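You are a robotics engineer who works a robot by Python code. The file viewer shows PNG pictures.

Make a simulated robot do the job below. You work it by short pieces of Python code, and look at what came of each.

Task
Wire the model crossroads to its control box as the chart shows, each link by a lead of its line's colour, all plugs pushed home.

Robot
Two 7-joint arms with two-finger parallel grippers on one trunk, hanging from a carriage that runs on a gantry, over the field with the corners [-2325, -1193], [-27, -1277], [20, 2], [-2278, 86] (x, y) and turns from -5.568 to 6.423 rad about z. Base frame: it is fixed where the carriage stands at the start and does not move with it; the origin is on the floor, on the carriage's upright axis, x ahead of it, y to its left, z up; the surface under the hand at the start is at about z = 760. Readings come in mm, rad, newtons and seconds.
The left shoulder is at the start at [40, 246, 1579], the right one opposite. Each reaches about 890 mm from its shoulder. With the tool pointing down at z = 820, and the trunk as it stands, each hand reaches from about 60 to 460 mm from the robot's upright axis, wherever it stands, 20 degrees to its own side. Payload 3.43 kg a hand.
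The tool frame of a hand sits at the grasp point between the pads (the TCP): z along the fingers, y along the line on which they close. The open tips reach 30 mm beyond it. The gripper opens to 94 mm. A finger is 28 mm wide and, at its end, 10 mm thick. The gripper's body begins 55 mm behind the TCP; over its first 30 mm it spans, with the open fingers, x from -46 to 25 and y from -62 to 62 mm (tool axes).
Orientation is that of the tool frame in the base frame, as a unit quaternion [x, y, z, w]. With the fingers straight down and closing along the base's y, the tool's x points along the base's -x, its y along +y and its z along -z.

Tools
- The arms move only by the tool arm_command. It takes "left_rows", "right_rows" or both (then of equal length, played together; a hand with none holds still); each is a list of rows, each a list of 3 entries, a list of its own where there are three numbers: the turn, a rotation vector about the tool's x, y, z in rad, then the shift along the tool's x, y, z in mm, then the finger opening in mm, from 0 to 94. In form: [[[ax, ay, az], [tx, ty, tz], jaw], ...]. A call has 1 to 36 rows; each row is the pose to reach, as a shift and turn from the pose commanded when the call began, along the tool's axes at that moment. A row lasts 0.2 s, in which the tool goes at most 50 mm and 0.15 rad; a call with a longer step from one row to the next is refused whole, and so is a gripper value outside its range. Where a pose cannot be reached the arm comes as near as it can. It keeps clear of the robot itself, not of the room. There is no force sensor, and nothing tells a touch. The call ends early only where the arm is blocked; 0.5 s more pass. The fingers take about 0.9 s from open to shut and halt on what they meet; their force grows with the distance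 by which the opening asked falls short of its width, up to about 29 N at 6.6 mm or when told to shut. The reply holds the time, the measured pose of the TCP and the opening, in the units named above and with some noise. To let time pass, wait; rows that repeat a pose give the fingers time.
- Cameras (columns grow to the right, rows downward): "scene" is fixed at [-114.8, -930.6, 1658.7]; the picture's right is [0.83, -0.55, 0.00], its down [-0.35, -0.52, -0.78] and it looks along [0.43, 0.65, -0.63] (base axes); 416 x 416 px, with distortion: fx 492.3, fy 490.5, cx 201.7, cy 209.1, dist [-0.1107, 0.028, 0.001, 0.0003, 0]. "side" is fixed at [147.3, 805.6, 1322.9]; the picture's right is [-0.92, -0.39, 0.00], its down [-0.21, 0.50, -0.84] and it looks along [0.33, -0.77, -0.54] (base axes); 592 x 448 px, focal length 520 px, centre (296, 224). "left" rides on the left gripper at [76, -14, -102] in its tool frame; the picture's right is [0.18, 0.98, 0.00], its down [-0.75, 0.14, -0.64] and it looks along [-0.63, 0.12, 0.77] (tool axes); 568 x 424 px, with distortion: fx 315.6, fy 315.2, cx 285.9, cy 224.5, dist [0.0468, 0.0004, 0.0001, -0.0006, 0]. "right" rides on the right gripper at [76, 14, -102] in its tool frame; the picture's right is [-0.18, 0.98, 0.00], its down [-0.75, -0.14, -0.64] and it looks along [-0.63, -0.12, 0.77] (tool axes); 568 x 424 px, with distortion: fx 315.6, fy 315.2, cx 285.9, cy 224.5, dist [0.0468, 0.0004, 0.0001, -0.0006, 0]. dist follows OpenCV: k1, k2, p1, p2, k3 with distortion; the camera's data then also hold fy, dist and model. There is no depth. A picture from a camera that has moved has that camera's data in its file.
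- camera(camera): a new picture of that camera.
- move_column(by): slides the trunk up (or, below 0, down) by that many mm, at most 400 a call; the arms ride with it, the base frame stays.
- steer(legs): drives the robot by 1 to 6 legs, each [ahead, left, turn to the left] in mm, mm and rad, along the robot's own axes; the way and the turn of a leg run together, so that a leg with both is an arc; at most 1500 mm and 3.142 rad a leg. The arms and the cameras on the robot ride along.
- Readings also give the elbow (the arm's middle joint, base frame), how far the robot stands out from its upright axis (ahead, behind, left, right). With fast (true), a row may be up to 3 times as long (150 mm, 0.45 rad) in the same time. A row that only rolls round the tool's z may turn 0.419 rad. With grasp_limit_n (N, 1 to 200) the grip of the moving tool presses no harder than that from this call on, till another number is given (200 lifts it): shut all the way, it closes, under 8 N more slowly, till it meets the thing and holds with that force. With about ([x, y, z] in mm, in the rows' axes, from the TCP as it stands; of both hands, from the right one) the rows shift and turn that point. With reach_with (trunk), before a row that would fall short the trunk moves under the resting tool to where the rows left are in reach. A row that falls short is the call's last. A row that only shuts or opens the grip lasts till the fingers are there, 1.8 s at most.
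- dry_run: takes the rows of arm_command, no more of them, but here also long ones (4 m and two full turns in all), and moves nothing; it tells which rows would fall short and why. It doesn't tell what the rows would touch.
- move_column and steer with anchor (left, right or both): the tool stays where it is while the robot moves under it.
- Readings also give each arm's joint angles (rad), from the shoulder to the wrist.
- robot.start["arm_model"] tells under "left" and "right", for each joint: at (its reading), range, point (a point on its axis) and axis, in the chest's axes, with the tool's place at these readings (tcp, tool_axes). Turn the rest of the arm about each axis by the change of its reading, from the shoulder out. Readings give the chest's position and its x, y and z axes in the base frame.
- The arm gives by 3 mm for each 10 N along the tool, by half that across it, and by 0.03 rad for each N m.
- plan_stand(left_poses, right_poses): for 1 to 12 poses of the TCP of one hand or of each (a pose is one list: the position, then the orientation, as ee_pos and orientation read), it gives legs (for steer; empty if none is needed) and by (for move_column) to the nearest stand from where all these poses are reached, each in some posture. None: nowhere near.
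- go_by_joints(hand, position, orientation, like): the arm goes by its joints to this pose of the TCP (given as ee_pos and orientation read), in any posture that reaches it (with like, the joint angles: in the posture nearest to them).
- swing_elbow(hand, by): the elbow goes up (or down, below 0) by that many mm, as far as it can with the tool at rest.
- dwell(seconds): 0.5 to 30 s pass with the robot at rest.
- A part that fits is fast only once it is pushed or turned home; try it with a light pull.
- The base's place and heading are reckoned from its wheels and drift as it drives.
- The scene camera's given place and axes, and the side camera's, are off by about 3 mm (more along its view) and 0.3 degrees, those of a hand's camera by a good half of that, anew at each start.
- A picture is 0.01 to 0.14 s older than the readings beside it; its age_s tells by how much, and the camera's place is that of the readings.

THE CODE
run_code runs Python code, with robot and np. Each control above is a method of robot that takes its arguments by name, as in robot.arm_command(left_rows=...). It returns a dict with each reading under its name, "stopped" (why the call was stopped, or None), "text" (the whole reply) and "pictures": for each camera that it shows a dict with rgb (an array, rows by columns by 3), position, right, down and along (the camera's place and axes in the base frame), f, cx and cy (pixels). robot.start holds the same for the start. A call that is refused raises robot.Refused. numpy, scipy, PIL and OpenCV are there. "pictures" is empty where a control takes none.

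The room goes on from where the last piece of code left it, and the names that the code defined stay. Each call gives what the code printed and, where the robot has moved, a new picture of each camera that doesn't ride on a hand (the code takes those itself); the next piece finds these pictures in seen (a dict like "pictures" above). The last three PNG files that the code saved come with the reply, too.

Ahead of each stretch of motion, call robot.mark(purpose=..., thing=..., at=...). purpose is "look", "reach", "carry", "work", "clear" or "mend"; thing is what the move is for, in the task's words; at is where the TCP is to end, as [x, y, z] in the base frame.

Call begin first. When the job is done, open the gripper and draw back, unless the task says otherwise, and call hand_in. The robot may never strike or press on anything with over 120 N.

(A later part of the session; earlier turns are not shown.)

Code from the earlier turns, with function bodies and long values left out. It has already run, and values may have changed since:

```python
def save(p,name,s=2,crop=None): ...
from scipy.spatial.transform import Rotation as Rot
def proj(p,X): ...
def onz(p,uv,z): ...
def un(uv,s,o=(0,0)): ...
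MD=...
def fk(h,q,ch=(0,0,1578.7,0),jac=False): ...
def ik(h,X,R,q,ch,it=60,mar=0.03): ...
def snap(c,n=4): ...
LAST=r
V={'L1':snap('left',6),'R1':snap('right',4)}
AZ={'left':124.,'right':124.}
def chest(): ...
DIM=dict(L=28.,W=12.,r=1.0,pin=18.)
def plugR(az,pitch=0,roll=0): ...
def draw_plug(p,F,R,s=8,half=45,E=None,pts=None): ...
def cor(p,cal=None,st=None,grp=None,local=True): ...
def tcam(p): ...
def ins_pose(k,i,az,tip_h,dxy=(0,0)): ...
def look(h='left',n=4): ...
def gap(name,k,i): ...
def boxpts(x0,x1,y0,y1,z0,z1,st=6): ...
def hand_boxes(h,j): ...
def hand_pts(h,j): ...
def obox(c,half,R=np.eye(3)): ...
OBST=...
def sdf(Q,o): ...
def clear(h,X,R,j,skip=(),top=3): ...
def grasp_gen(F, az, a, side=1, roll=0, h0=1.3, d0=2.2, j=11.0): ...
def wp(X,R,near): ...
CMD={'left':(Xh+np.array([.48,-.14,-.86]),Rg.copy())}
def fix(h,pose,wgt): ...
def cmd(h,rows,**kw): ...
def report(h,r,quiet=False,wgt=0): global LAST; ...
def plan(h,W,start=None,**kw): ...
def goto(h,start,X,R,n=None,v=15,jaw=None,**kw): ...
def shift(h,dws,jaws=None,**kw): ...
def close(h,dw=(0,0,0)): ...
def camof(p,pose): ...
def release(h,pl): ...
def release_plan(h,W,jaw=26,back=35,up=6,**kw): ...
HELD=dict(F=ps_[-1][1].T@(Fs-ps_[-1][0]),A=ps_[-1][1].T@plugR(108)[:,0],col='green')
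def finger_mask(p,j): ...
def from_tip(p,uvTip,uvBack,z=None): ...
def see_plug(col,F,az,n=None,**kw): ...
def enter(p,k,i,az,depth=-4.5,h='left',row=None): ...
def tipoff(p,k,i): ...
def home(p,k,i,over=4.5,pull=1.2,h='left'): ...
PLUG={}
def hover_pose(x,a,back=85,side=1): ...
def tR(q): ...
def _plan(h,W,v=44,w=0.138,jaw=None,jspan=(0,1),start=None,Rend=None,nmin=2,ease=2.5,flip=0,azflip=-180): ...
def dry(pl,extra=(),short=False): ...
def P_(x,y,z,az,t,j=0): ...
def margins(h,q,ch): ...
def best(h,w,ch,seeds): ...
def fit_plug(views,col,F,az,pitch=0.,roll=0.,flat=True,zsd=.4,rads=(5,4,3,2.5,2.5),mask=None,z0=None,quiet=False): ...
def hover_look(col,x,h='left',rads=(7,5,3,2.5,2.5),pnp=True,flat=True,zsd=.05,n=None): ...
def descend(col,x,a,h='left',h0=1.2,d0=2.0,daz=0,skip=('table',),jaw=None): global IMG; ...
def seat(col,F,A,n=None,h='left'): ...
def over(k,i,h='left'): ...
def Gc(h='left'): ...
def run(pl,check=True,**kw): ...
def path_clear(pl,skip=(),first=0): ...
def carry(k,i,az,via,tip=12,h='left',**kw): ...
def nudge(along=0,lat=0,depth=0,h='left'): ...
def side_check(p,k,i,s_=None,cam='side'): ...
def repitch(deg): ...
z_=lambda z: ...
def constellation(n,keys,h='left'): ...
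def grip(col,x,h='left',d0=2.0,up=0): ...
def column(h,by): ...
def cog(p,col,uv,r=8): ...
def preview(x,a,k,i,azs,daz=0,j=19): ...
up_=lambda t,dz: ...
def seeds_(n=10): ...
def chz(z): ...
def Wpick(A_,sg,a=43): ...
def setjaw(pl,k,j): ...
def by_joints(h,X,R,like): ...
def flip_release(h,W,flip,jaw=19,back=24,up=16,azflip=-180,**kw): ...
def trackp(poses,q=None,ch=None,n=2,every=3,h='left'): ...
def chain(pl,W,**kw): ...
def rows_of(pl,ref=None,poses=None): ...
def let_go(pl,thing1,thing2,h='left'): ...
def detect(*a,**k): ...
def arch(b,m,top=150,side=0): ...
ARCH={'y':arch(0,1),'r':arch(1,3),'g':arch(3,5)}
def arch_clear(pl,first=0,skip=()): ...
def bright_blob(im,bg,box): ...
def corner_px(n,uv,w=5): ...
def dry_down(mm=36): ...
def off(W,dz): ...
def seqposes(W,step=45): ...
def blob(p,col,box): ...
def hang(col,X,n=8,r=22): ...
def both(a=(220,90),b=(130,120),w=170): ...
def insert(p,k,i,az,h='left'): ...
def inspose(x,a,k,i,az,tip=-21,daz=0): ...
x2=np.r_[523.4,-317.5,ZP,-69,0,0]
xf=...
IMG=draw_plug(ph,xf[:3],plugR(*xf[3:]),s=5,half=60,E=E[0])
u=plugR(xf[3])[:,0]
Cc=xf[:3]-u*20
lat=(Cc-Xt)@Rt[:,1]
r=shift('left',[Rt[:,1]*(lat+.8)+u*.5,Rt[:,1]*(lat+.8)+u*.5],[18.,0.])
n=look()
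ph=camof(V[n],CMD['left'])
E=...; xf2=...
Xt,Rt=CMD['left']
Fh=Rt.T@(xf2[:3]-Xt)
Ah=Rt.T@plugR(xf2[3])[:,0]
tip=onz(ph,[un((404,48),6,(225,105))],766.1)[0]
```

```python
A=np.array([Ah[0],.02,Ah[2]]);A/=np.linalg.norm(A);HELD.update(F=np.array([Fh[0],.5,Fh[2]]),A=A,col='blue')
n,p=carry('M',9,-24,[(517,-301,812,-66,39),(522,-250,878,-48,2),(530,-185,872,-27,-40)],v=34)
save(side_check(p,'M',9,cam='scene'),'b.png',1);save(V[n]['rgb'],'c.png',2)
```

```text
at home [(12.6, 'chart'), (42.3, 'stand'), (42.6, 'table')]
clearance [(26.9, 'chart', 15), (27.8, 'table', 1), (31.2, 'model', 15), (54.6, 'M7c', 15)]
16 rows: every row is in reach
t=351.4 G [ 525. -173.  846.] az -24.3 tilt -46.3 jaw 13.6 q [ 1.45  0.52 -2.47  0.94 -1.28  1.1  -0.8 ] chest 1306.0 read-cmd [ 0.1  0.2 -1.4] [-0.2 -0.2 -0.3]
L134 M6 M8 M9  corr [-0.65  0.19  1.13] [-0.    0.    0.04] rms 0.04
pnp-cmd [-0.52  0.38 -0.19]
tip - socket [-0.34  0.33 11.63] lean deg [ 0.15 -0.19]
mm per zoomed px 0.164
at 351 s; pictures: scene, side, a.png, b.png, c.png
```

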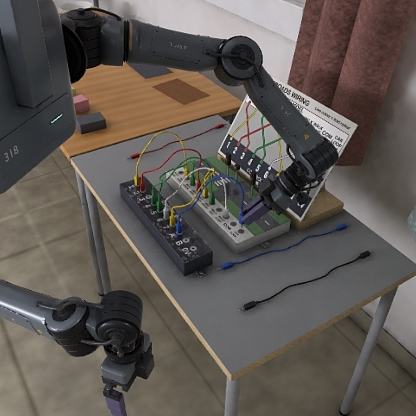

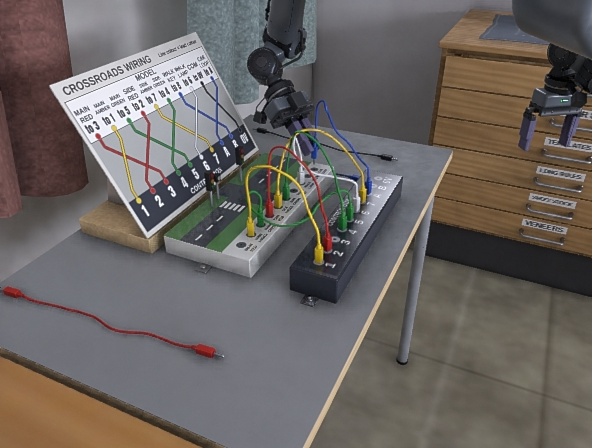

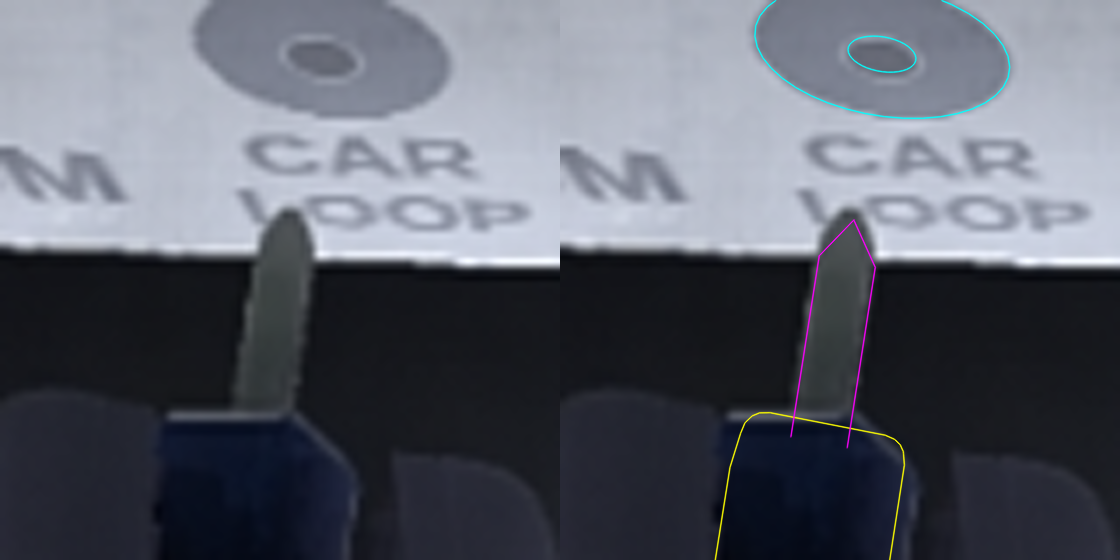

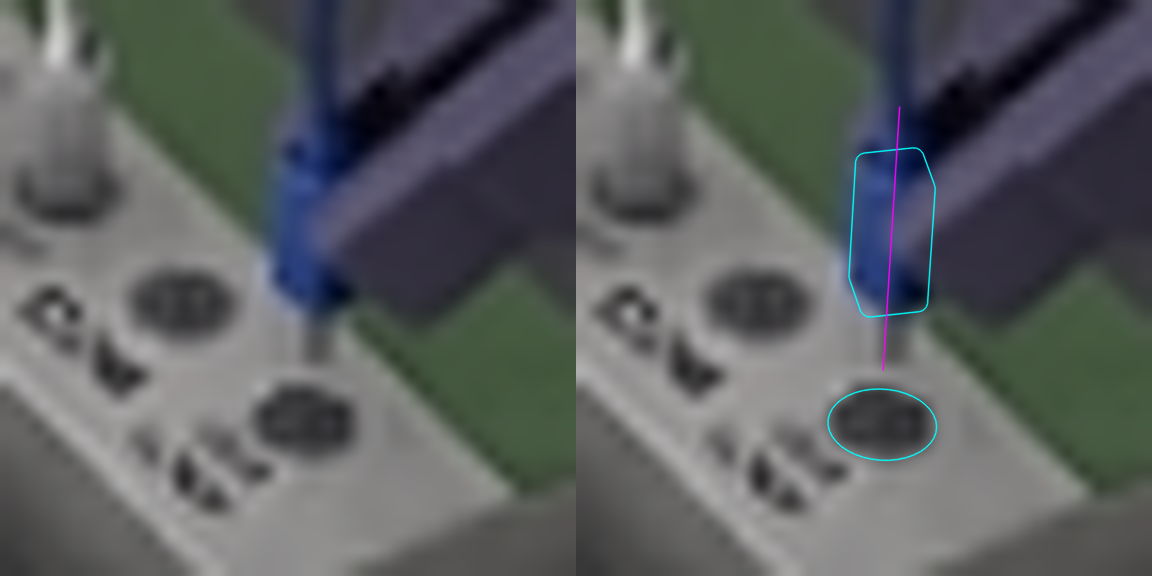

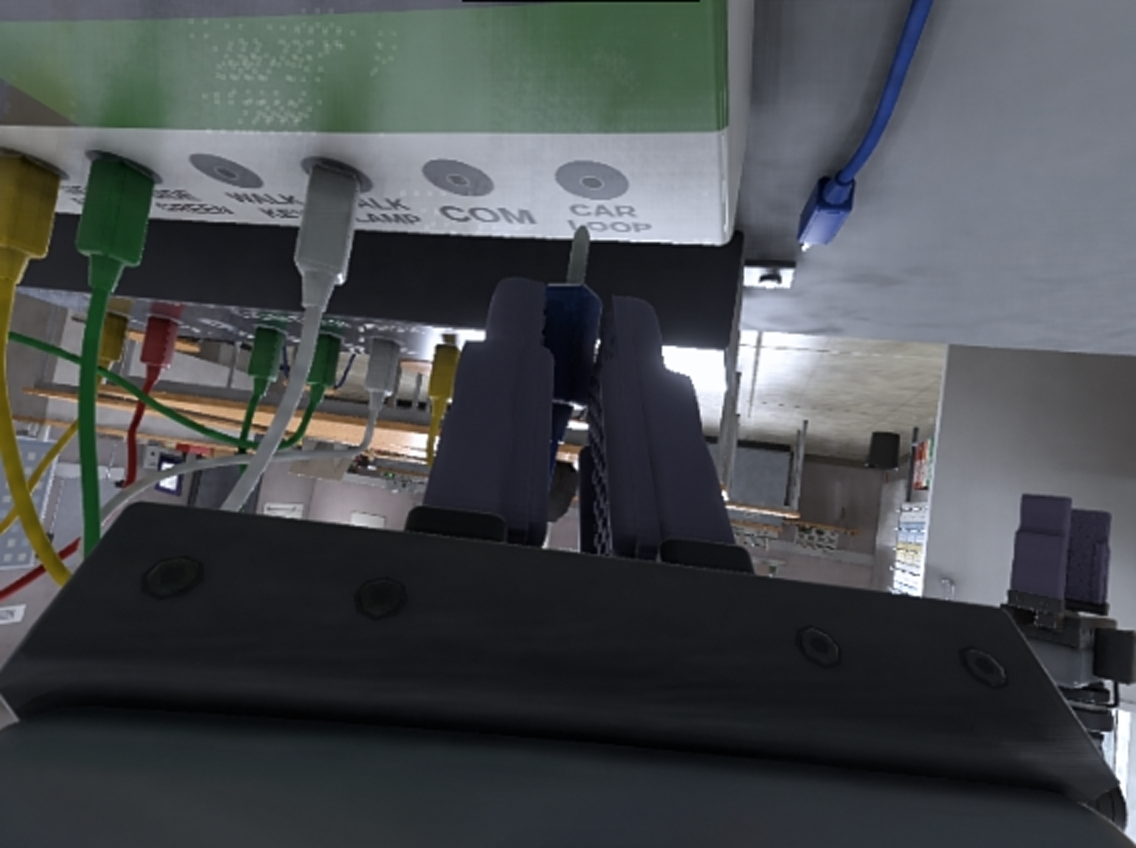

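```python
nudge(.6,-.1,-1.2);print(tipoff(p,'M',9))
n,p=insert(p,'M',9,-24)
```

```text
[ 0.76  0.04 11.46]
8 rows: every row is in reach
t=352.5 G [ 524. -174.  830.] az -23.6 tilt -46.9 jaw 13.6 q [ 1.4   0.48 -2.5   0.87 -1.25  1.16 -0.8 ] chest 1306.0 read-cmd [-0.1 -0.4 -1. ] [-0.1  0.4  0.3]
L135 M6 M8 M9  corr [0.44 0.4  1.62] [ 0.02 -0.    0.01] rms 0.03
tip - socket [ 0.09 -0.28 -3.64] lean deg [-0.46  0.03]
t=353.8 G [ 524. -173.  817.] az -23.7 tilt -47.6 jaw 13.6 q [ 1.36  0.43 -2.56  0.8  -1.22  1.23 -0.8 ] chest 1306.2 read-cmd [ 0.2 -0.1  3. ] [0.4 1.  0.2]
L136 M6  corr [-0.07  0.32  1.37] [0.01 0.   0.  ] rms 0.00
tip - socket [ -0.5    0.08 -16.57] lean deg [-1.03  0.45]
profile -1.5:34,38,49 -1.2:22,26,38 -0.9:13,18,30 -0.6:13,17,30 -0.3:17,21,34 0.0:20,23,37 0.3:17,20,33 0.6:10,13,26 0.9:6,10,22 1.2:6,10,22 1.5:7,11,23 1.8:8,12,24
t=354.6 G [ 525. -173.  818.] az -23.8 tilt -46.9 jaw 13.6 q [ 1.37  0.45 -2.52  0.82 -1.23  1.19 -0.8 ] chest 1305.8 read-cmd [ 0.6  0.4 -0.6] [0.  0.3 0.1]
L137 M6  corr [-0.45 -0.31  0.28] [0. 0. 0.] rms 0.00
tip - socket [  0.03  -0.34 -16.4 ] lean deg [-0.38  0.12]
profile -1.5:31,35,46 -1.2:19,23,34 -0.9:13,17,29 -0.6:14,18,30 -0.3:17,21,33 0.0:19,23,35 0.3:17,21,33 0.6:11,15,27 0.9:5,9,21 1.2:5,8,21 1.5:5,9,21 1.8:6,10,22
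rose under the pull 0.17
at 355 s; pictures: scene, side, a.png
```

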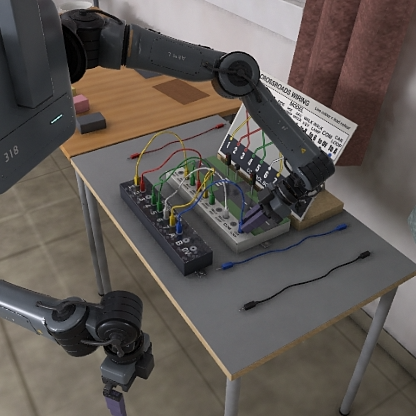

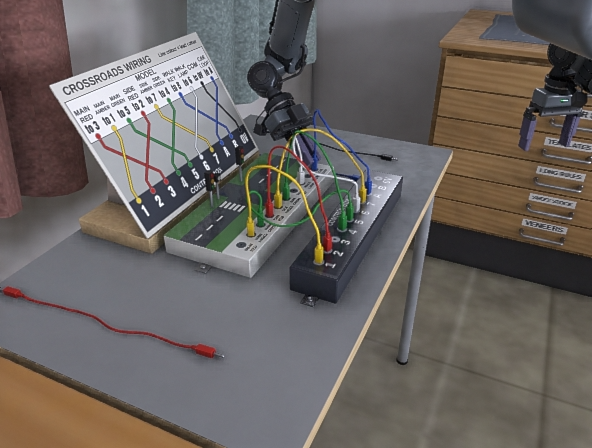

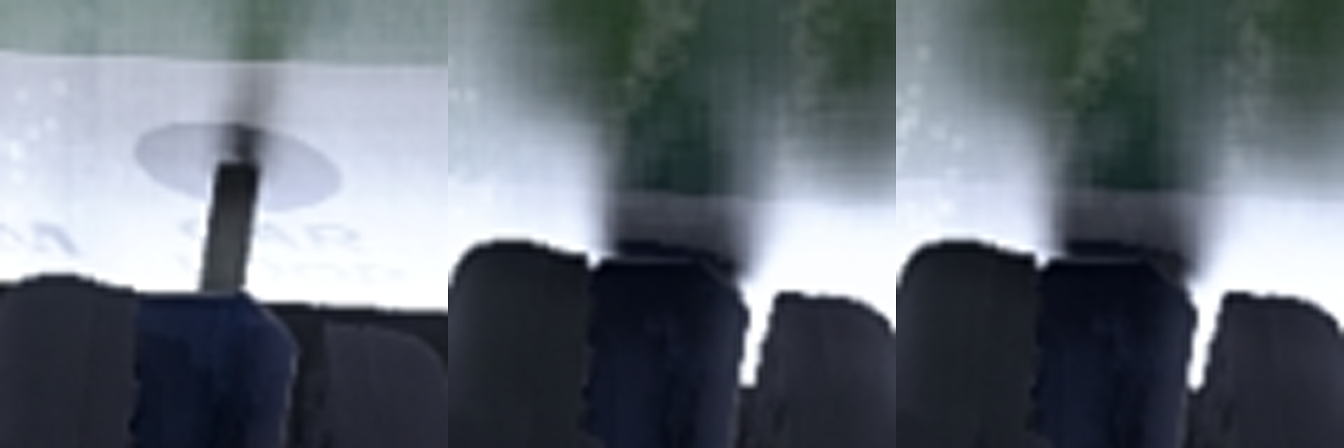

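```python
ARCH['b']=arch(7,9,top=150)
xb=PLUG['Rbluef'].copy();print(xb,OBST['stand'],OBST['chart'])
for a in (38,42,46):
    print(a,[(d,clear('left',*grasp_gen(xb[:3],xb[3]+d,a),24,skip=('table',),top=2)) for d in (0,8,15)])
s1=snap('scene',8);c1=cor(s1);_=fit_plug([c1],'blue',xb[:3].copy(),xb[3],zsd=.05,rads=(2.5,2,1.5));_=fit_plug([c1],'blue',PLUG['Rbluen'][:3].copy(),PLUG['Rbluen'][3],zsd=.05,rads=(2.5,2,1.5))
```

```text
[ 800.77 -283.64  764.71   -9.19    0.     -0.  ] (array([775., -18., 776.]), array([ 88., 210.,  17.]), array([[ 1.  ,  0.04,  0.  ],
       [-0.04,  1.  ,  0.  ],
       [ 0.  ,  0.  ,  1.  ]])) (array([766., -19., 921.]), array([  4., 210., 150.]), array([[ 0.86,  0.04,  0.51],
       [-0.03,  1.  , -0.02],
       [-0.51,  0.  ,  0.86]]))
38 [(0, [(-3.4, 'chart'), (22.0, 'stand')]), (8, [(2.3, 'chart'), (24.9, 'stand')]), (15, [(10.4, 'chart'), (31.0, 'stand')])]
42 [(0, [(-4.0, 'chart'), (18.4, 'stand')]), (8, [(2.4, 'chart'), (20.6, 'stand')]), (15, [(10.7, 'chart'), (27.9, 'stand')])]
46 [(0, [(-3.9, 'chart'), (13.4, 'stand')]), (8, [(2.5, 'chart'), (16.3, 'stand')]), (15, [(11.6, 'chart'), (25.1, 'stand')])]
blue F [ 800.47 -282.56  764.71] az/pitch/roll [-10.13   0.     0.  ] bias -0.08 rms 0.12 [12]
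blue F [ 417.95 -222.02  764.7 ] az/pitch/roll [168.29   0.    -0.  ] bias -0.10 rms 0.09 [14]
at 355 s; pictures: none, as the robot has not moved
```

```python
xa=xb.copy();xa[3]+=14
Xg,Rg=grasp_gen(xa[:3],xa[3],46);wg=wp(Xg,Rg,0);Xh,Rh=hover_pose(xa,38,back=65);Xh=Xh+[0,-8,0];wh=wp(Xh,Rh,0);print(np.round(wh))
W=[(553,-195,890,-24,-38),(610,-285,915,-12,-5),(wh[0]-35,wh[1]-8,wh[2]+35,2,28),wh]
pl=release_plan('left',W,jaw=21,back=20,up=26,Rend=Rh);setjaw(pl,8,26);path_clear(pl,skip=('M9','model'));arch_clear(pl);dry(pl)
p2=chain(pl,[wg],v=26);path_clear(p2,skip=('M9','model','table'),first=6);dry(p2);print(trackp(p2['poses'],n=1,every=0))
zc0=LAST['chest position'][2]
p3=chain(p2,off([(700,-310,1128,-5,43,-6),(600,-315,1128,-25,42,-95),(505,-285,1085,-42,43,-180),(450,-225,1025,-36,44,-180),(390,-165,945,-26,44,-180),(357,-124,850,-19,44,-180),(357,-124,815,-19,44,-180)],zc0-1560));dry(p3)
```

```text
[ 742. -297.  840.    5.   38.]
clearance [(15.4, 'chart', 0), (46.6, 'M7', 0), (49.4, 'M7c', 0), (57.7, 'stand', 14)]
arches {'y': (269, 0), 'r': (197, 0), 'g': (125, 0), 'w': (53, 0), 'y2': (161, 0), 'b': (11, 0)}
15 rows: every row is in reach
clearance [(10.2, 'chart', 20), (23.7, 'stand', 20), (170.6, 'M7', 20), (178.8, 'M7c', 6)]
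21 rows: every row is in reach
(np.float64(0.0), array([ 1.07,  0.55, -1.72,  0.76, -0.7 , -0.77, -0.39]))
54 rows: every row is in reach
at 355 s; pictures: scene, side
```

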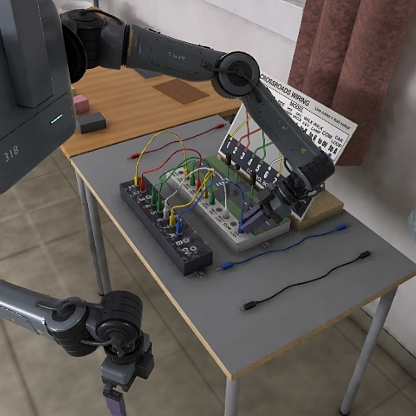

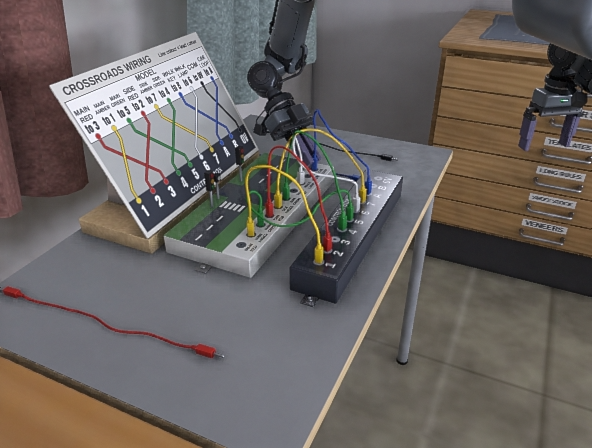

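```python
r=let_go(pl,'blue plug in CAR LOOP','other blue lead, first plug');print(r['left_elbow'])
n,xb=hover_look('blue',xb);constellation(n,['Rbluef','Rblackf'])
```

```text
15 rows: every row is in reach
!! clock: 358.2
left_ee_pos: [655.9, -297.9, 921.9]
left_orientation: [0.993, -0.03, 0.112, 0.002]
left_grip_width: 26.2
left_joint angles: [1.655, 0.721, -2.143, 1.349, -1.079, -0.054, -0.007]
left_elbow: [560.2, -42.8, 1313.4]
right_ee_pos: [51.3, -441.9, 851.1]
right_orientation: [0.467, 0.884, 0.0, 0.0]
right_grip_width: 93.9
right_joint angles: [-0.195, -0.157, 0.049, 2.053, -0.489, -1.883, 0.391]
right_elbow: [-148.5, -152.8, 971.0]
left joints allow a turn about the tool's z of: [3.142, -3.142]
trunk travel left (down, up): [-458.0, 323.0]
robot x, y, heading: [11.8, -38.7, -0.972]
stands out: [621.0, 94.0, 532.0, 312.0]
chest position: [12.7, -40.2, 1305.9]
chest axes: [[0.5649, -0.8252, 0.0], [0.8252, 0.5649, 0.0], [0.0, 0.0, 1.0]]
stopped in row 12 (right hand): the arm was blocked (arm near the robot's body); the commanded pose is now the measured one
t=358.2 G [ 660. -299.  899.] az -3.5 tilt 12.8 jaw 26.2 q [ 1.66  0.72 -2.14  1.35 -1.08 -0.05 -0.01] chest 1305.9 read-cmd [0. 0. 0.] [0. 0. 0.]
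Traceback (most recent call last):
  File "code207", line 1, in <module>
    r=let_go(pl,'blue plug in CAR LOOP','other blue lead, first plug');print(r['left_elbow'])
  File "code129", line 7, in let_go
    return run(pl,check=False)
  File "code74", line 9, in run
    if r['bad']:report(h,r);raise RuntimeError('short')
                            ^^^^^^^^^^^^^^^^^^^^^^^^^^^
RuntimeError: short
at 358 s; pictures: scene, side
```

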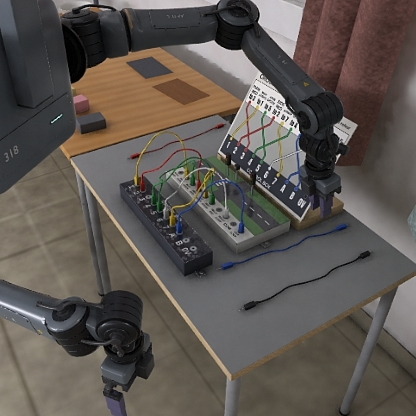

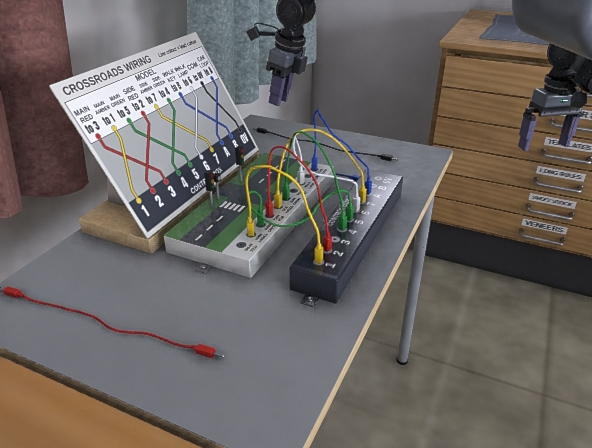

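```python
qr=np.array(LAST['right_joint angles']);print(margins('right',qr,chest()),margins('left',np.array(LAST['left_joint angles']),chest()))
print(MD['right']['rng'])
Rr=Rot.from_quat(LAST['right_orientation']).as_matrix();Xr=np.array(LAST['right_ee_pos'])
for d in ([0,0,-25],[0,0,25],[15,-22,-25],[0,0,-50]):
    q2,e=ik('right',fk('right',qr,chest())[0]+d,fk('right',qr,chest())[1],qr,chest(),mar=0)
    print(d,q2,margins('right',q2,chest())[7:],robot.dry_run(right_rows=[[[0,0,0],[float(a) for a in Rr.T@np.array(d)],94.]])['text'])
print(CMD.keys())
```

```text
[0.96 0.24 2.52 0.46 0.98 0.12 2.61 0.03 0.31 1.59 0.61] [1.31 1.12 0.42 1.16 0.39 1.95 2.99 1.43 1.4  3.12 2.88]
[[-1.15  2.97]
 [-0.4   2.57]
 [-2.57  2.57]
 [ 0.03  2.51]
 [-1.47  1.47]
 [-2.01  2.01]
 [-3.    3.  ]]
[0, 0, -25] [-0.21 -0.12  0.04  1.99 -0.5  -1.81  0.42] [0.13 0.35 1.65 0.6 ] every row is in reach
[0, 0, 25] [-0.18 -0.19  0.06  2.11 -0.48 -1.96  0.36] [-0.07  0.28  1.54  0.62] right hand would fall short: row 1 (row 1: the arm would meet the robot's body; short by 24.0 mm and 0.0 rad; another posture of the arm reaches the last pose; with reach_with the robot looks for a place from which the rows are in reach)
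[15, -22, -25] [-0.13 -0.12  0.04  1.92 -0.49 -1.82  0.42] [0.12 0.36 1.8  0.59] every row is in reach
[0, 0, -50] [-0.21 -0.09  0.02  1.93 -0.5  -1.74  0.46] [0.22 0.39 1.72 0.59] every row is in reach
dict_keys(['left'])
at 358 s; pictures: scene, side
```

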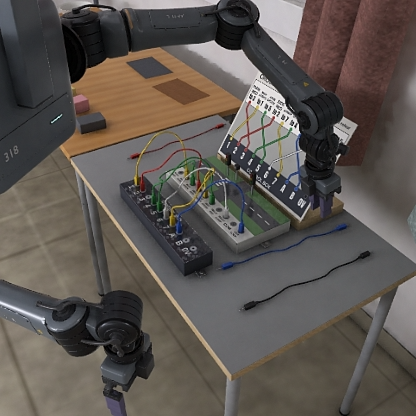

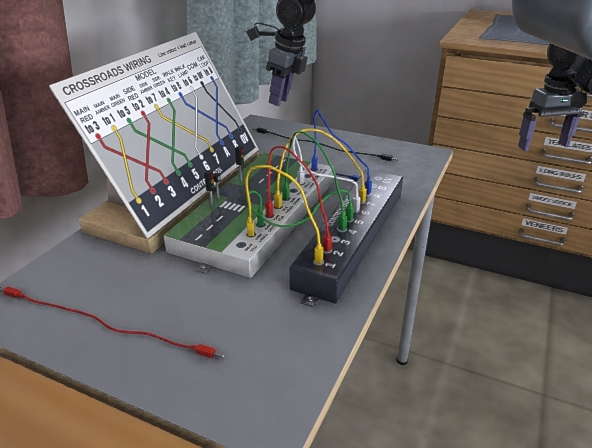

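```python
pl=plan('left',[(wh[0]-35,wh[1]-6,wh[2]+33,2,28),wh],Rend=Rh,v=34);path_clear(pl,skip=('model',))
rows=rows_of(pl);m=len(rows);u_=(1-np.cos(np.pi*np.arange(1,m+1)/m))/2
rr=[[[0,0,0],[float(a) for a in Rr.T@np.array([0,0,-35.*s])],94.] for s in u_]
print(robot.dry_run(left_rows=rows,right_rows=rr)['text'])
robot.mark(purpose='reach',thing='other blue lead, first plug',at=[float(a) for a in Xh])
r=cmd('left',rows,right_rows=rr);AZ['left']=pl['az'];report('left',r,wgt=.4);print(r['right_ee_pos'],r['right_joint angles'])
n,xb=hover_look('blue',xb);constellation(n,['Rbluef','Rblackf'])
```

```text
clearance [(40.5, 'chart', 5), (57.7, 'stand', 5), (64.5, 'table', 5)]
every row is in reach
t=359.9 G [ 741. -296.  841.] az 4.8 tilt 38.0 jaw 26.2 q [ 1.44  0.57 -2.17  1.09 -0.99 -0.47  0.11] chest 1303.5 read-cmd [-0.5  1.   1.1] [ 0.1 -0.  -0. ]
[51.9, -442.5, 817.7] [-0.209, -0.112, 0.03, 1.977, -0.49, -1.789, 0.429]
blue F [ 801.92 -282.63  764.7 ] az/pitch/roll [-8.68  0.    0.  ] bias -0.10 rms 0.13 [55]
Rbluef [ 801.92 -282.63  764.7    -8.67] [1.12 0.9 ] 55
Rblackf [ 771.56 -395.35  764.71   -5.31] [1.17 1.69] 56
scale 1.0067  camera height should change by 1.5
at 360 s; pictures: scene, side, a.png
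```

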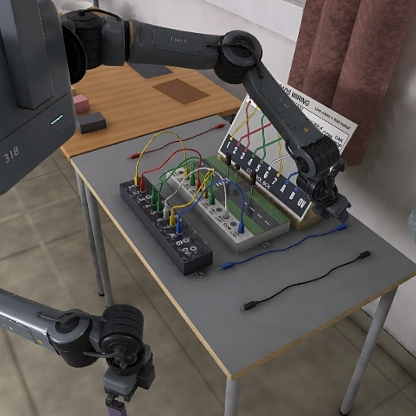

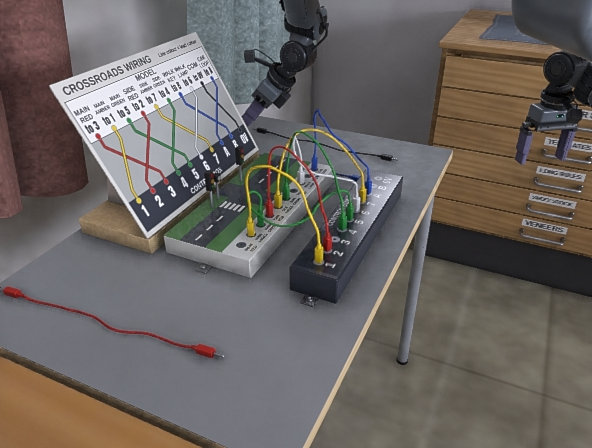

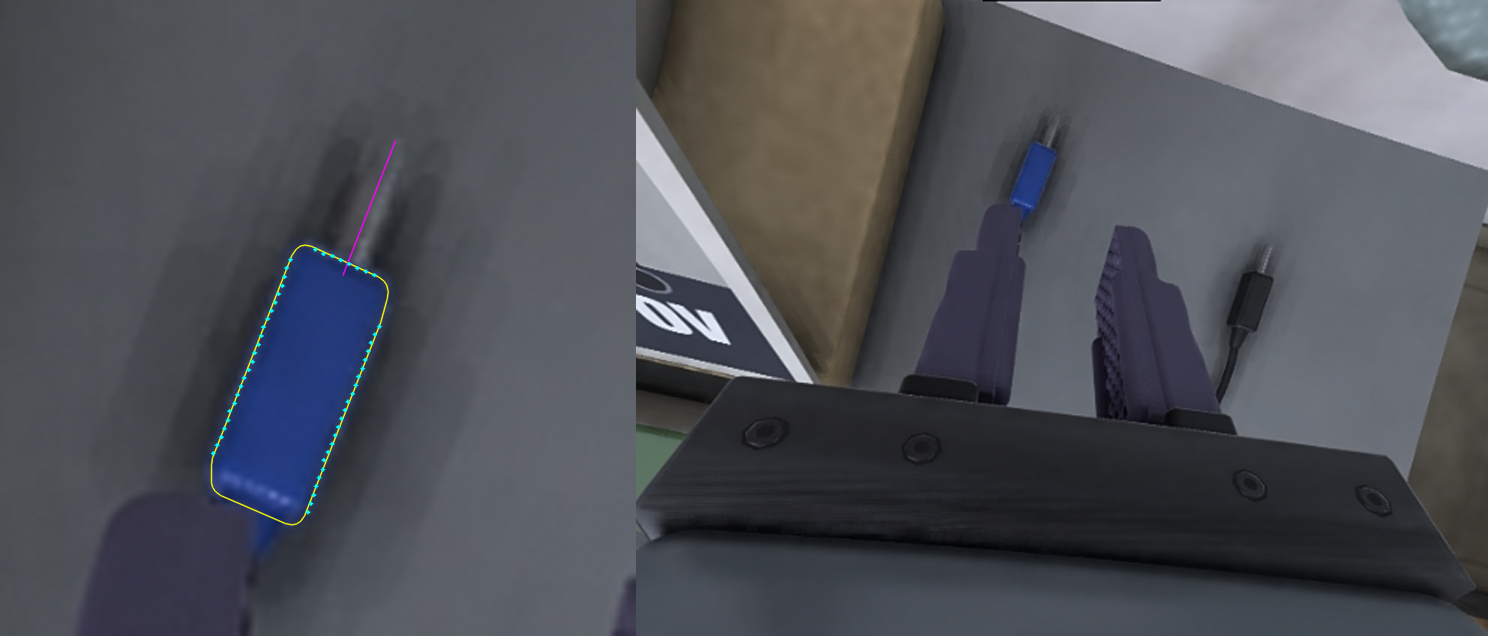

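```python
CMD['left']=(CMD['left'][0]+[0,0,.9],CMD['left'][1]);ph=camof(V[n],CMD['left'])
xb,E=fit_plug([ph],'blue',xb[:3].copy(),xb[3],zsd=.05,mask=finger_mask(V[n],26))
c_,h_,M_=OBST['chart'];edge=np.array([c_+M_@np.array([-4,-210,z]) for z in np.linspace(-150,-40,6)]);print(edge.round(),(proj(ph,edge)*1.5+[636,0]).round())
def turned(x,d,back=18):
    Cc=x[:3]-plugR(x[3])[:,0]*back;return np.r_[Cc+plugR(x[3]+d)[:,0]*back,x[3]+d,0,0]
xa=turned(xb,15);print(clear('left',*grasp_gen(xa[:3],xa[3],46),26,skip=('table',)))
```

```text
blue F [ 802.21 -282.62  764.7 ] az/pitch/roll [-8.67  0.    0.  ] bias -0.06 rms 0.12 [55]
[[ 678. -226.  794.]
 [ 689. -226.  813.]
 [ 700. -227.  832.]
 [ 711. -227.  851.]
 [ 723. -227.  870.]
 [ 734. -228.  889.]] [[828. 403.]
 [815. 381.]
 [800. 353.]
 [779. 317.]
 [750. 267.]
 [707. 195.]]
[(6.5, 'chart'), (21.2, 'stand'), (48.2, 'model')]
at 360 s; pictures: none, as the robot has not moved
```

```python
xa=turned(xb,17)
Xg,Rg=grasp_gen(xa[:3],xa[3],46,h0=1.2,d0=2.0);w_=wp(Xg,Rg,5);G=np.array(w_[:3]);G0=Gc()
pl=plan('left',[(*(G+(G0-G)*.2+[0,1,2]),w_[3],w_[4]-1),w_],Rend=Rg,v=26);path_clear(pl,skip=('table',));run(pl)
n=look();ph=camof(V[n],CMD['left']);xb2,E=fit_plug([ph],'blue',xb[:3].copy(),xb[3],zsd=.05,mask=finger_mask(V[n],26),rads=(6,4,3,2.5,2.5))
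IMG=draw_plug(ph,xb2[:3],plugR(*xb2[3:]),s=5,half=60,E=E[0]);save(IMG,'a.png',1.2)
```

```text
clearance [(7.9, 'chart', 4), (23.4, 'stand', 5), (49.6, 'model', 5)]
6 rows: every row is in reach
t=361.4 G [ 786. -282.  776.] az 8.2 tilt 45.9 jaw 26.2 q [ 1.2   0.42 -2.15  0.66 -0.83 -0.49  0.01] chest 1305.4 read-cmd [ 2.2 -2.2 -1. ] [ 0.   0.2 -0.1]
blue F [ 801.75 -281.9   764.7 ] az/pitch/roll [-8.75  0.    0.  ] bias -0.09 rms 0.12 [75]
at 361 s; pictures: scene, side, a.png
```

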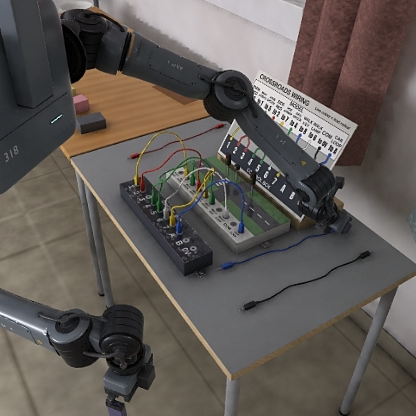

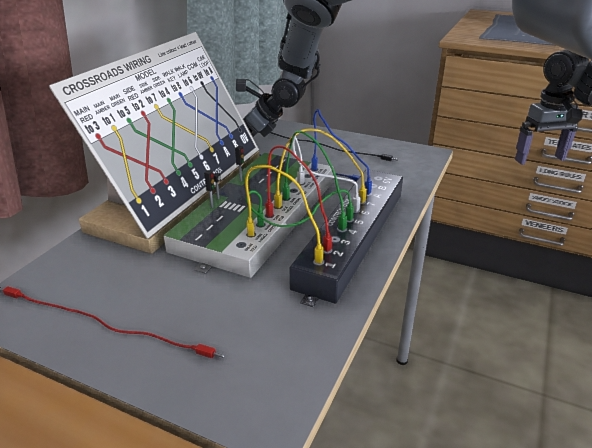

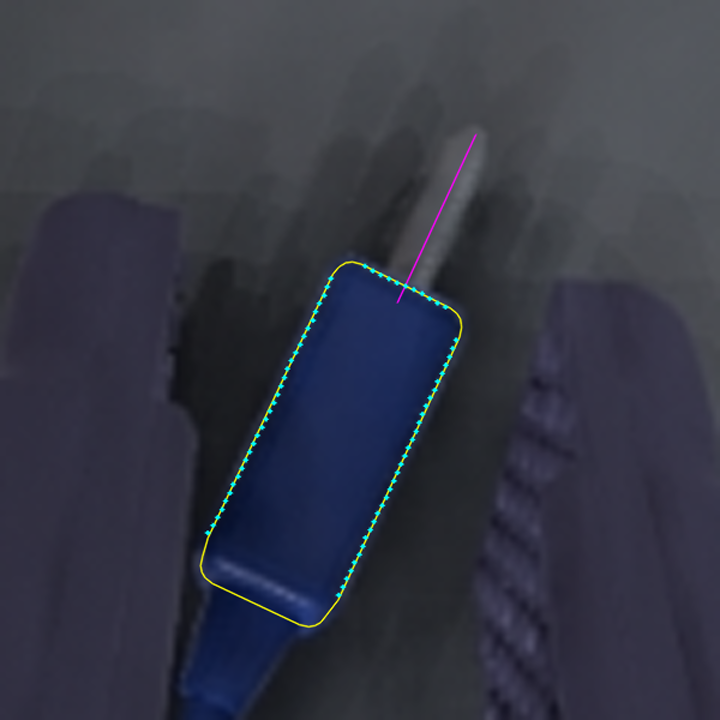

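```python
n=grip('blue',xb2,up=0)
```

```text
t=362.6 G [ 783. -281.  778.] az 8.1 tilt 45.8 jaw 10.8 q [ 1.21  0.43 -2.15  0.68 -0.83 -0.5   0.01] chest 1305.4 read-cmd [ 0.5 -1.2  1. ] [-0.1  0.2 -0.3]
seat [ 2.27 -0.07 -0.  ] {'F': array([ 5.74, -0.07, 43.92]), 'A': array([ 0.69, -0.  ,  0.72]), 'col': 'blue'} tip corner behind face 4.3
at 363 s; pictures: scene, side, a.png
```

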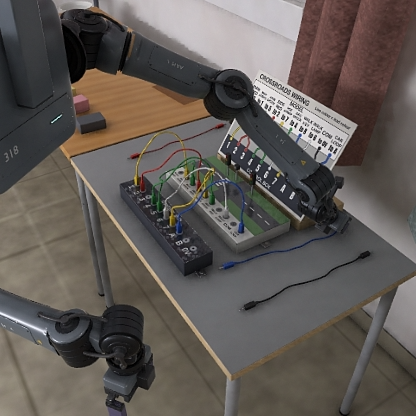

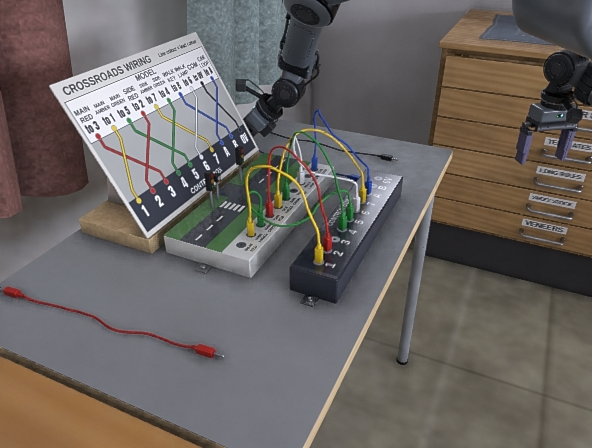

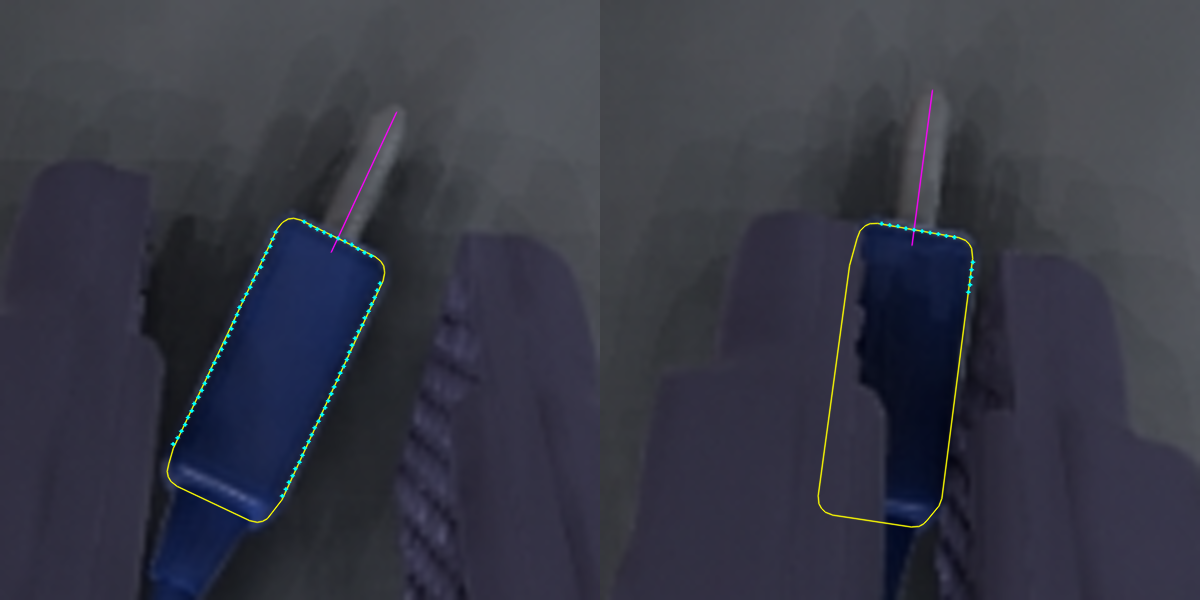

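```python
Xi,Ri,wi=ins_pose('B',8,160,12);dz=255
for az in (155,160,165):print(az,clear('left',*ins_pose('B',8,az,-16)[:2],19,skip=('box',)))
W=[(720,-318,1128,2,43,-6),(610,-322,1128,-22,42,-95),(500,-283,1086,-42,43,-180)]
Wn=[(450,-225,1025,144,-44),(390,-165,945,154,-44),(357,-124,850,160,-44),(357,-124,815,160,-44)]
pl=plan('left',off(W,-dz),v=34,ease=5.2)
if dry(pl) and dry(chain(pl,off(Wn,-dz))):
    robot.mark(purpose='carry',thing='other blue lead to control box socket B',at=[float(a) for a in Xi])
    column('left',dz);pl=plan('left',W,v=34,ease=5.2);path_clear(pl)
    if dry(pl):
        run(pl,check=False);P=hang('blue',(552,-328,815),n=10,r=24);print(P.mean(0)-Gc())
```

```text
155 [(5.1, 'B7c'), (6.6, 'B7'), (33.6, 'B6')]
160 [(7.4, 'B7c'), (7.8, 'B7'), (36.3, 'B6')]
165 [(8.9, 'B7c'), (9.1, 'B7'), (38.7, 'B6')]
28 rows: every row is in reach
39 rows: every row is in reach
chest moved 252.1
t=366.3 G [ 782. -280. 1031.] az 8.1 tilt 45.7 jaw 10.8 q [ 1.21  0.43 -2.15  0.69 -0.83 -0.51  0.01] chest 1557.5 read-cmd [-0.5 -1.1 -1.1] [-0.1  0.3 -0.2]
clearance [(40.4, 'chart', 0), (228.0, 'stand', 0), (251.1, 'M9c', 27), (257.9, 'model', 0)]
28 rows: every row is in reach
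t=372.4 G [ 500. -286. 1086.] az 137.7 tilt -43.1 jaw 10.8 q [ 0.96  0.98 -1.8   1.98 -0.11 -1.13  1.97] chest 1561.0 read-cmd [ 0.5 -2.7  0.2] [-0.2  0.1 -0.3]
[ 521. -368.  824.] 0.3
[ 520. -366.  823.] 0.2
[ 519. -365.  823.] 0.3
[ 518. -364.  823.] 0.2
[ 517. -362.  822.] 0.2
[ 517. -361.  822.] 0.2
[ 516. -360.  821.] 0.2
[ 516. -358.  821.] 0.2
[ 515. -358.  820.] 0.1
[ 515. -356.  821.] 0.2
[  17.19  -78.66 -264.18]
at 374 s; pictures: scene, side
```

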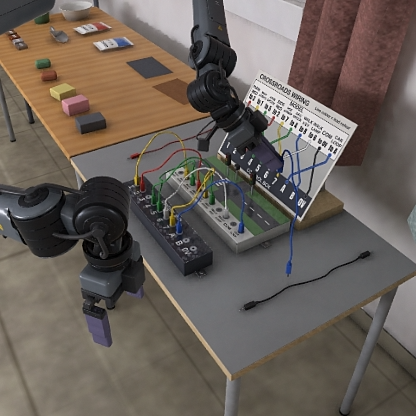

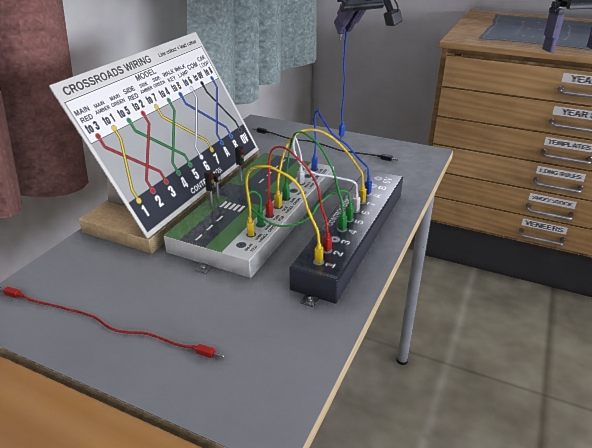

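```python
P2=hang('blue',(520,-345,818),n=2,r=24)
```

```text
[ 513. -352.  817.] 0.2
[ 513. -352.  817.] 0.2
at 375 s; pictures: none, as the robot has not moved
```

```python
n,p=carry('B',8,162,[(522,-262,1066,149,-43),(464,-216,1024,152,-44),(394,-164,945,157,-44),(361,-130,886,161,-44)],v=30)
save(both((260,100),(150,170)),'b.png',1);save(V[n]['rgb'],'c.png',2)
```

```text
at home [(7.9, 'B7c'), (8.4, 'B7'), (37.2, 'B6')]
clearance [(13.2, 'B7', 14), (16.1, 'B7c', 14), (32.9, 'box', 14), (75.1, 'B6c', 11)]
15 rows: every row is in reach
t=378.5 G [ 357. -126.  858.] az 162.1 tilt -44.0 jaw 10.8 q [ 0.58  0.45 -2.25  1.42  0.39 -1.44  2.39] chest 1560.0 read-cmd [-0.2 -2.4 -0.5] [ 0.1 -0.1  0.1]
L141 B8 B9  corr [0.12 0.79 0.95] [-0.02 -0.    0.01] rms 0.01
pnp-cmd [-0.03 -1.51  0.51]
tip - socket [ 0.02 -1.6  12.5 ] lean deg [0.05 0.04]
at 378 s; pictures: scene, side, a.png, b.png, c.png
```

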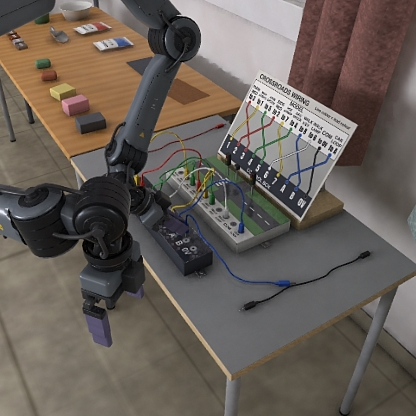

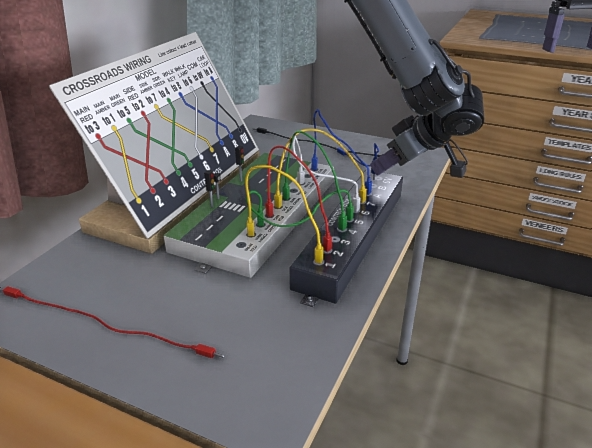

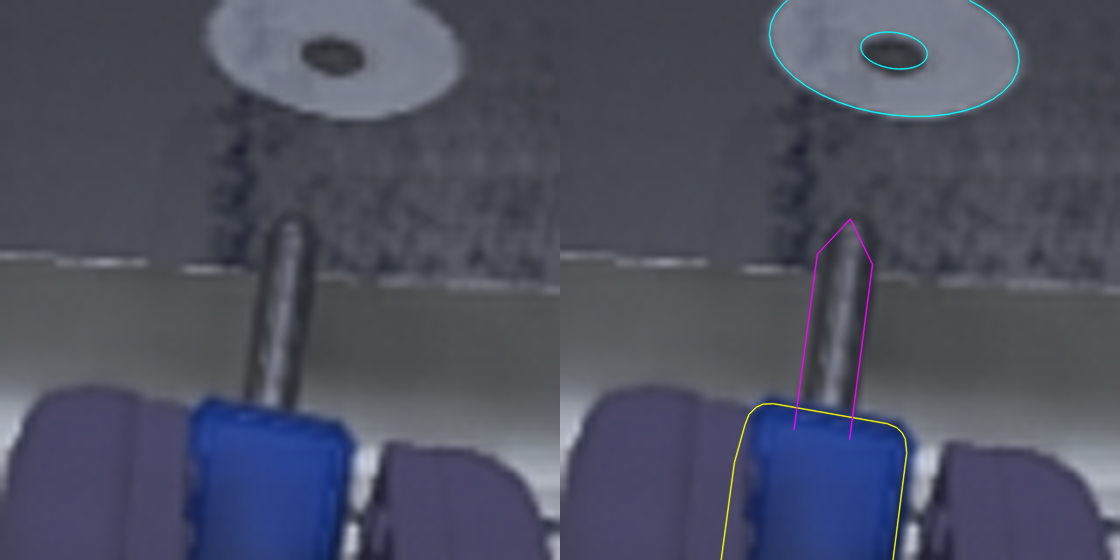

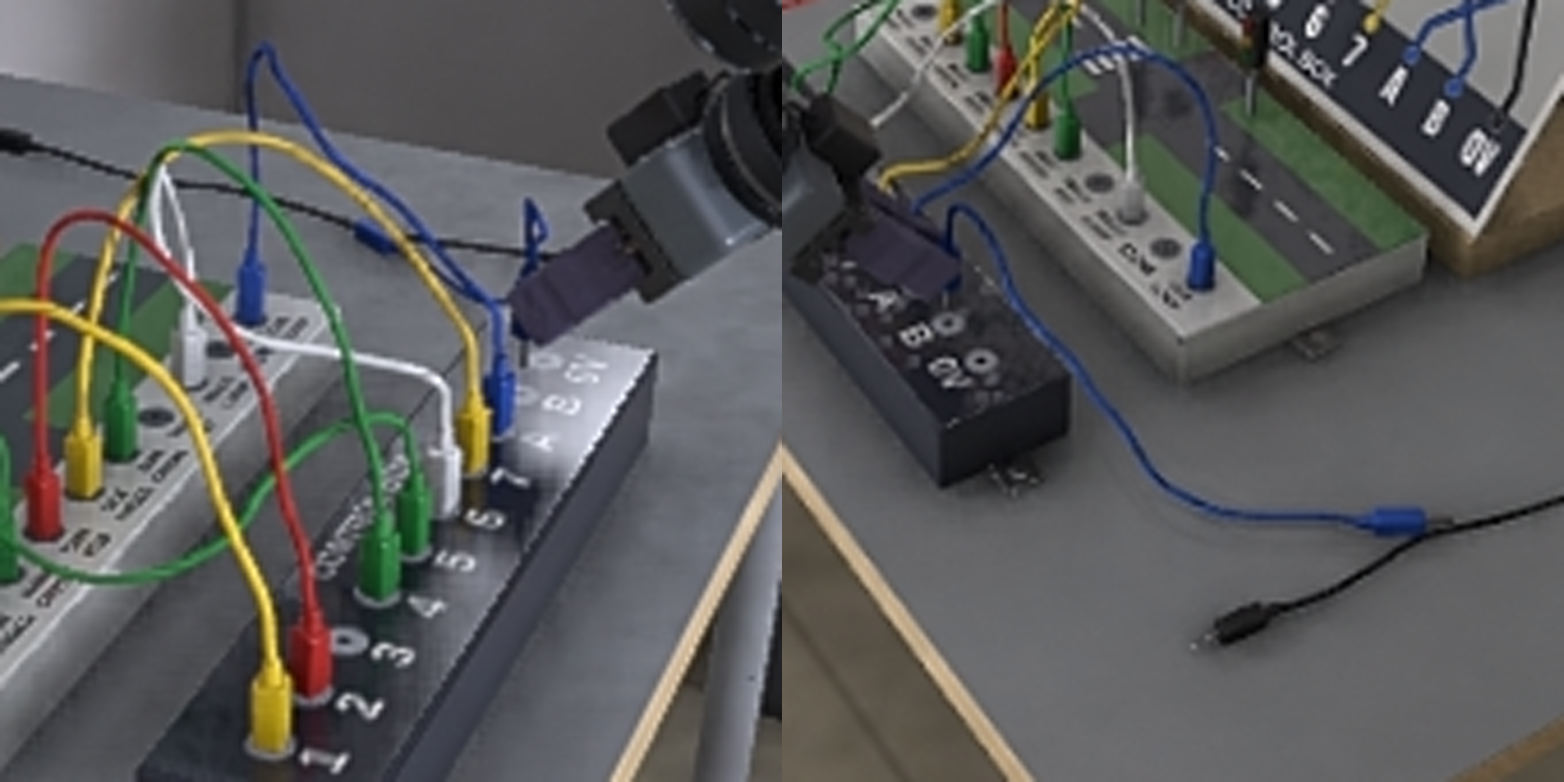

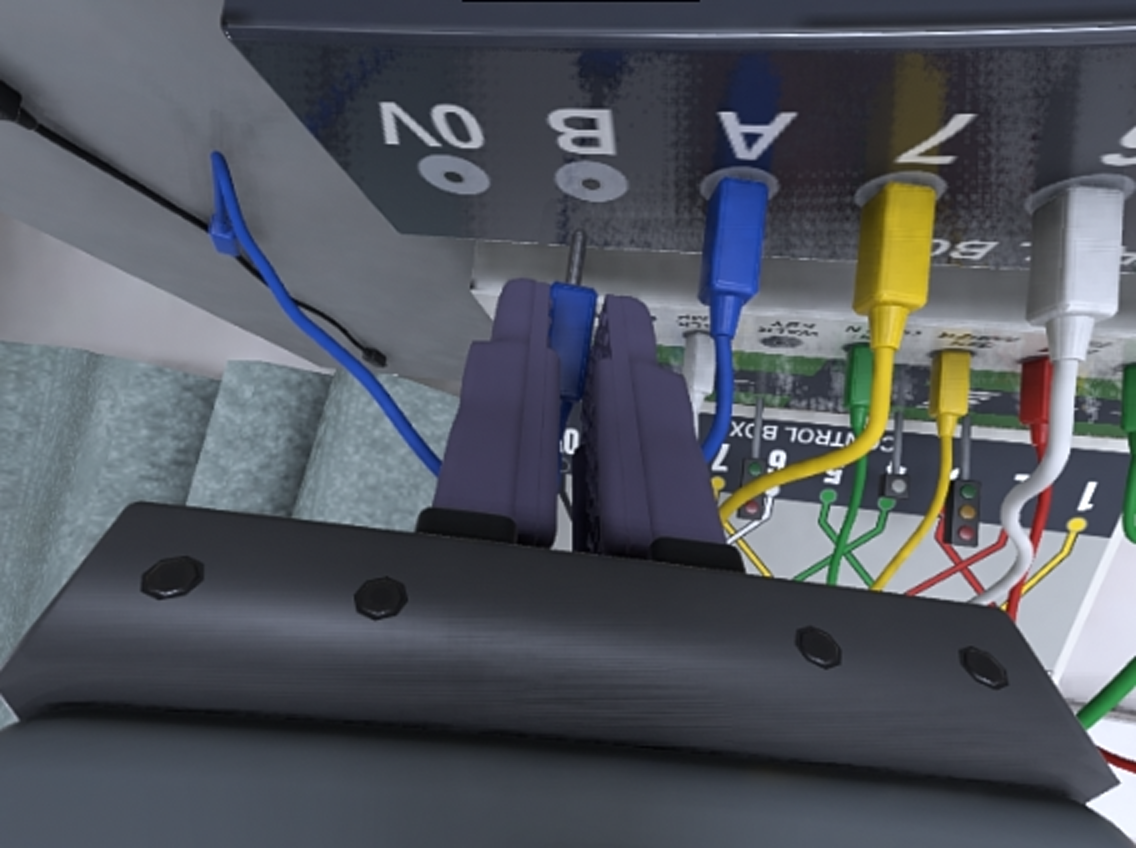

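```python
nudge(.25,.1,-.6)
n,p=insert(p,'B',8,162)
s1=snap('scene',8);s2=snap('side',8);c1,c2=cor(s1),cor(s2)
save(s1['rgb'],'b.png',10,(240,255,320,315))
```

```text
8 rows: every row is in reach
t=379.7 G [ 358. -124.  842.] az 161.9 tilt -43.8 jaw 10.8 q [ 0.57  0.42 -2.25  1.35  0.32 -1.4   2.48] chest 1559.5 read-cmd [ 0.5 -1.1  0.4] [-0.4  0.3 -0.1]
L142 B8 B9  corr [-0.08  0.79  0.31] [-0.05  0.    0.02] rms 0.03
tip - socket [ 0.07 -0.22 -4.07] lean deg [-0.37 -0.47]
t=380.8 G [ 359. -124.  830.] az 162.2 tilt -44.7 jaw 10.8 q [ 0.53  0.39 -2.23  1.27  0.32 -1.38  2.48] chest 1559.8 read-cmd [ 1.  -0.4  5.2] [-0.6 -0.6  0.2]
L143 B9  corr [-0.34 -0.32 -0.51] [ 0.  0. -0.] rms 0.00
tip - socket [  1.3   -0.82 -16.41] lean deg [ 0.59 -0.56]
profile -1.5:27,35,64 -1.2:42,49,76 -0.9:46,53,77 -0.6:45,51,73 -0.3:43,50,72 0.0:45,52,78 0.3:47,56,88 0.6:36,48,89 0.9:25,41,90 1.2:24,43,98 1.5:23,43,102 1.8:27,47,108
t=381.5 G [ 359. -124.  830.] az 162.2 tilt -44.2 jaw 10.8 q [ 0.54  0.4  -2.23  1.28  0.32 -1.38  2.47] chest 1559.7 read-cmd [ 0.9 -0.9 -0.4] [-0.4 -0.1  0.2]
L144 B9  corr [-0.   -0.01  0.02] [-0. -0. -0.] rms 0.00
tip - socket [  1.16  -0.77 -16.32] lean deg [ 0.13 -0.36]
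profile -1.5:28,37,67 -1.2:45,53,80 -0.9:50,57,81 -0.6:47,54,77 -0.3:45,51,74 0.0:46,53,78 0.3:51,60,91 0.6:48,60,98 0.9:33,48,96 1.2:27,46,102 1.5:26,47,108 1.8:26,49,112
rose under the pull 0.09
at 382 s; pictures: scene, side, a.png, b.png
```

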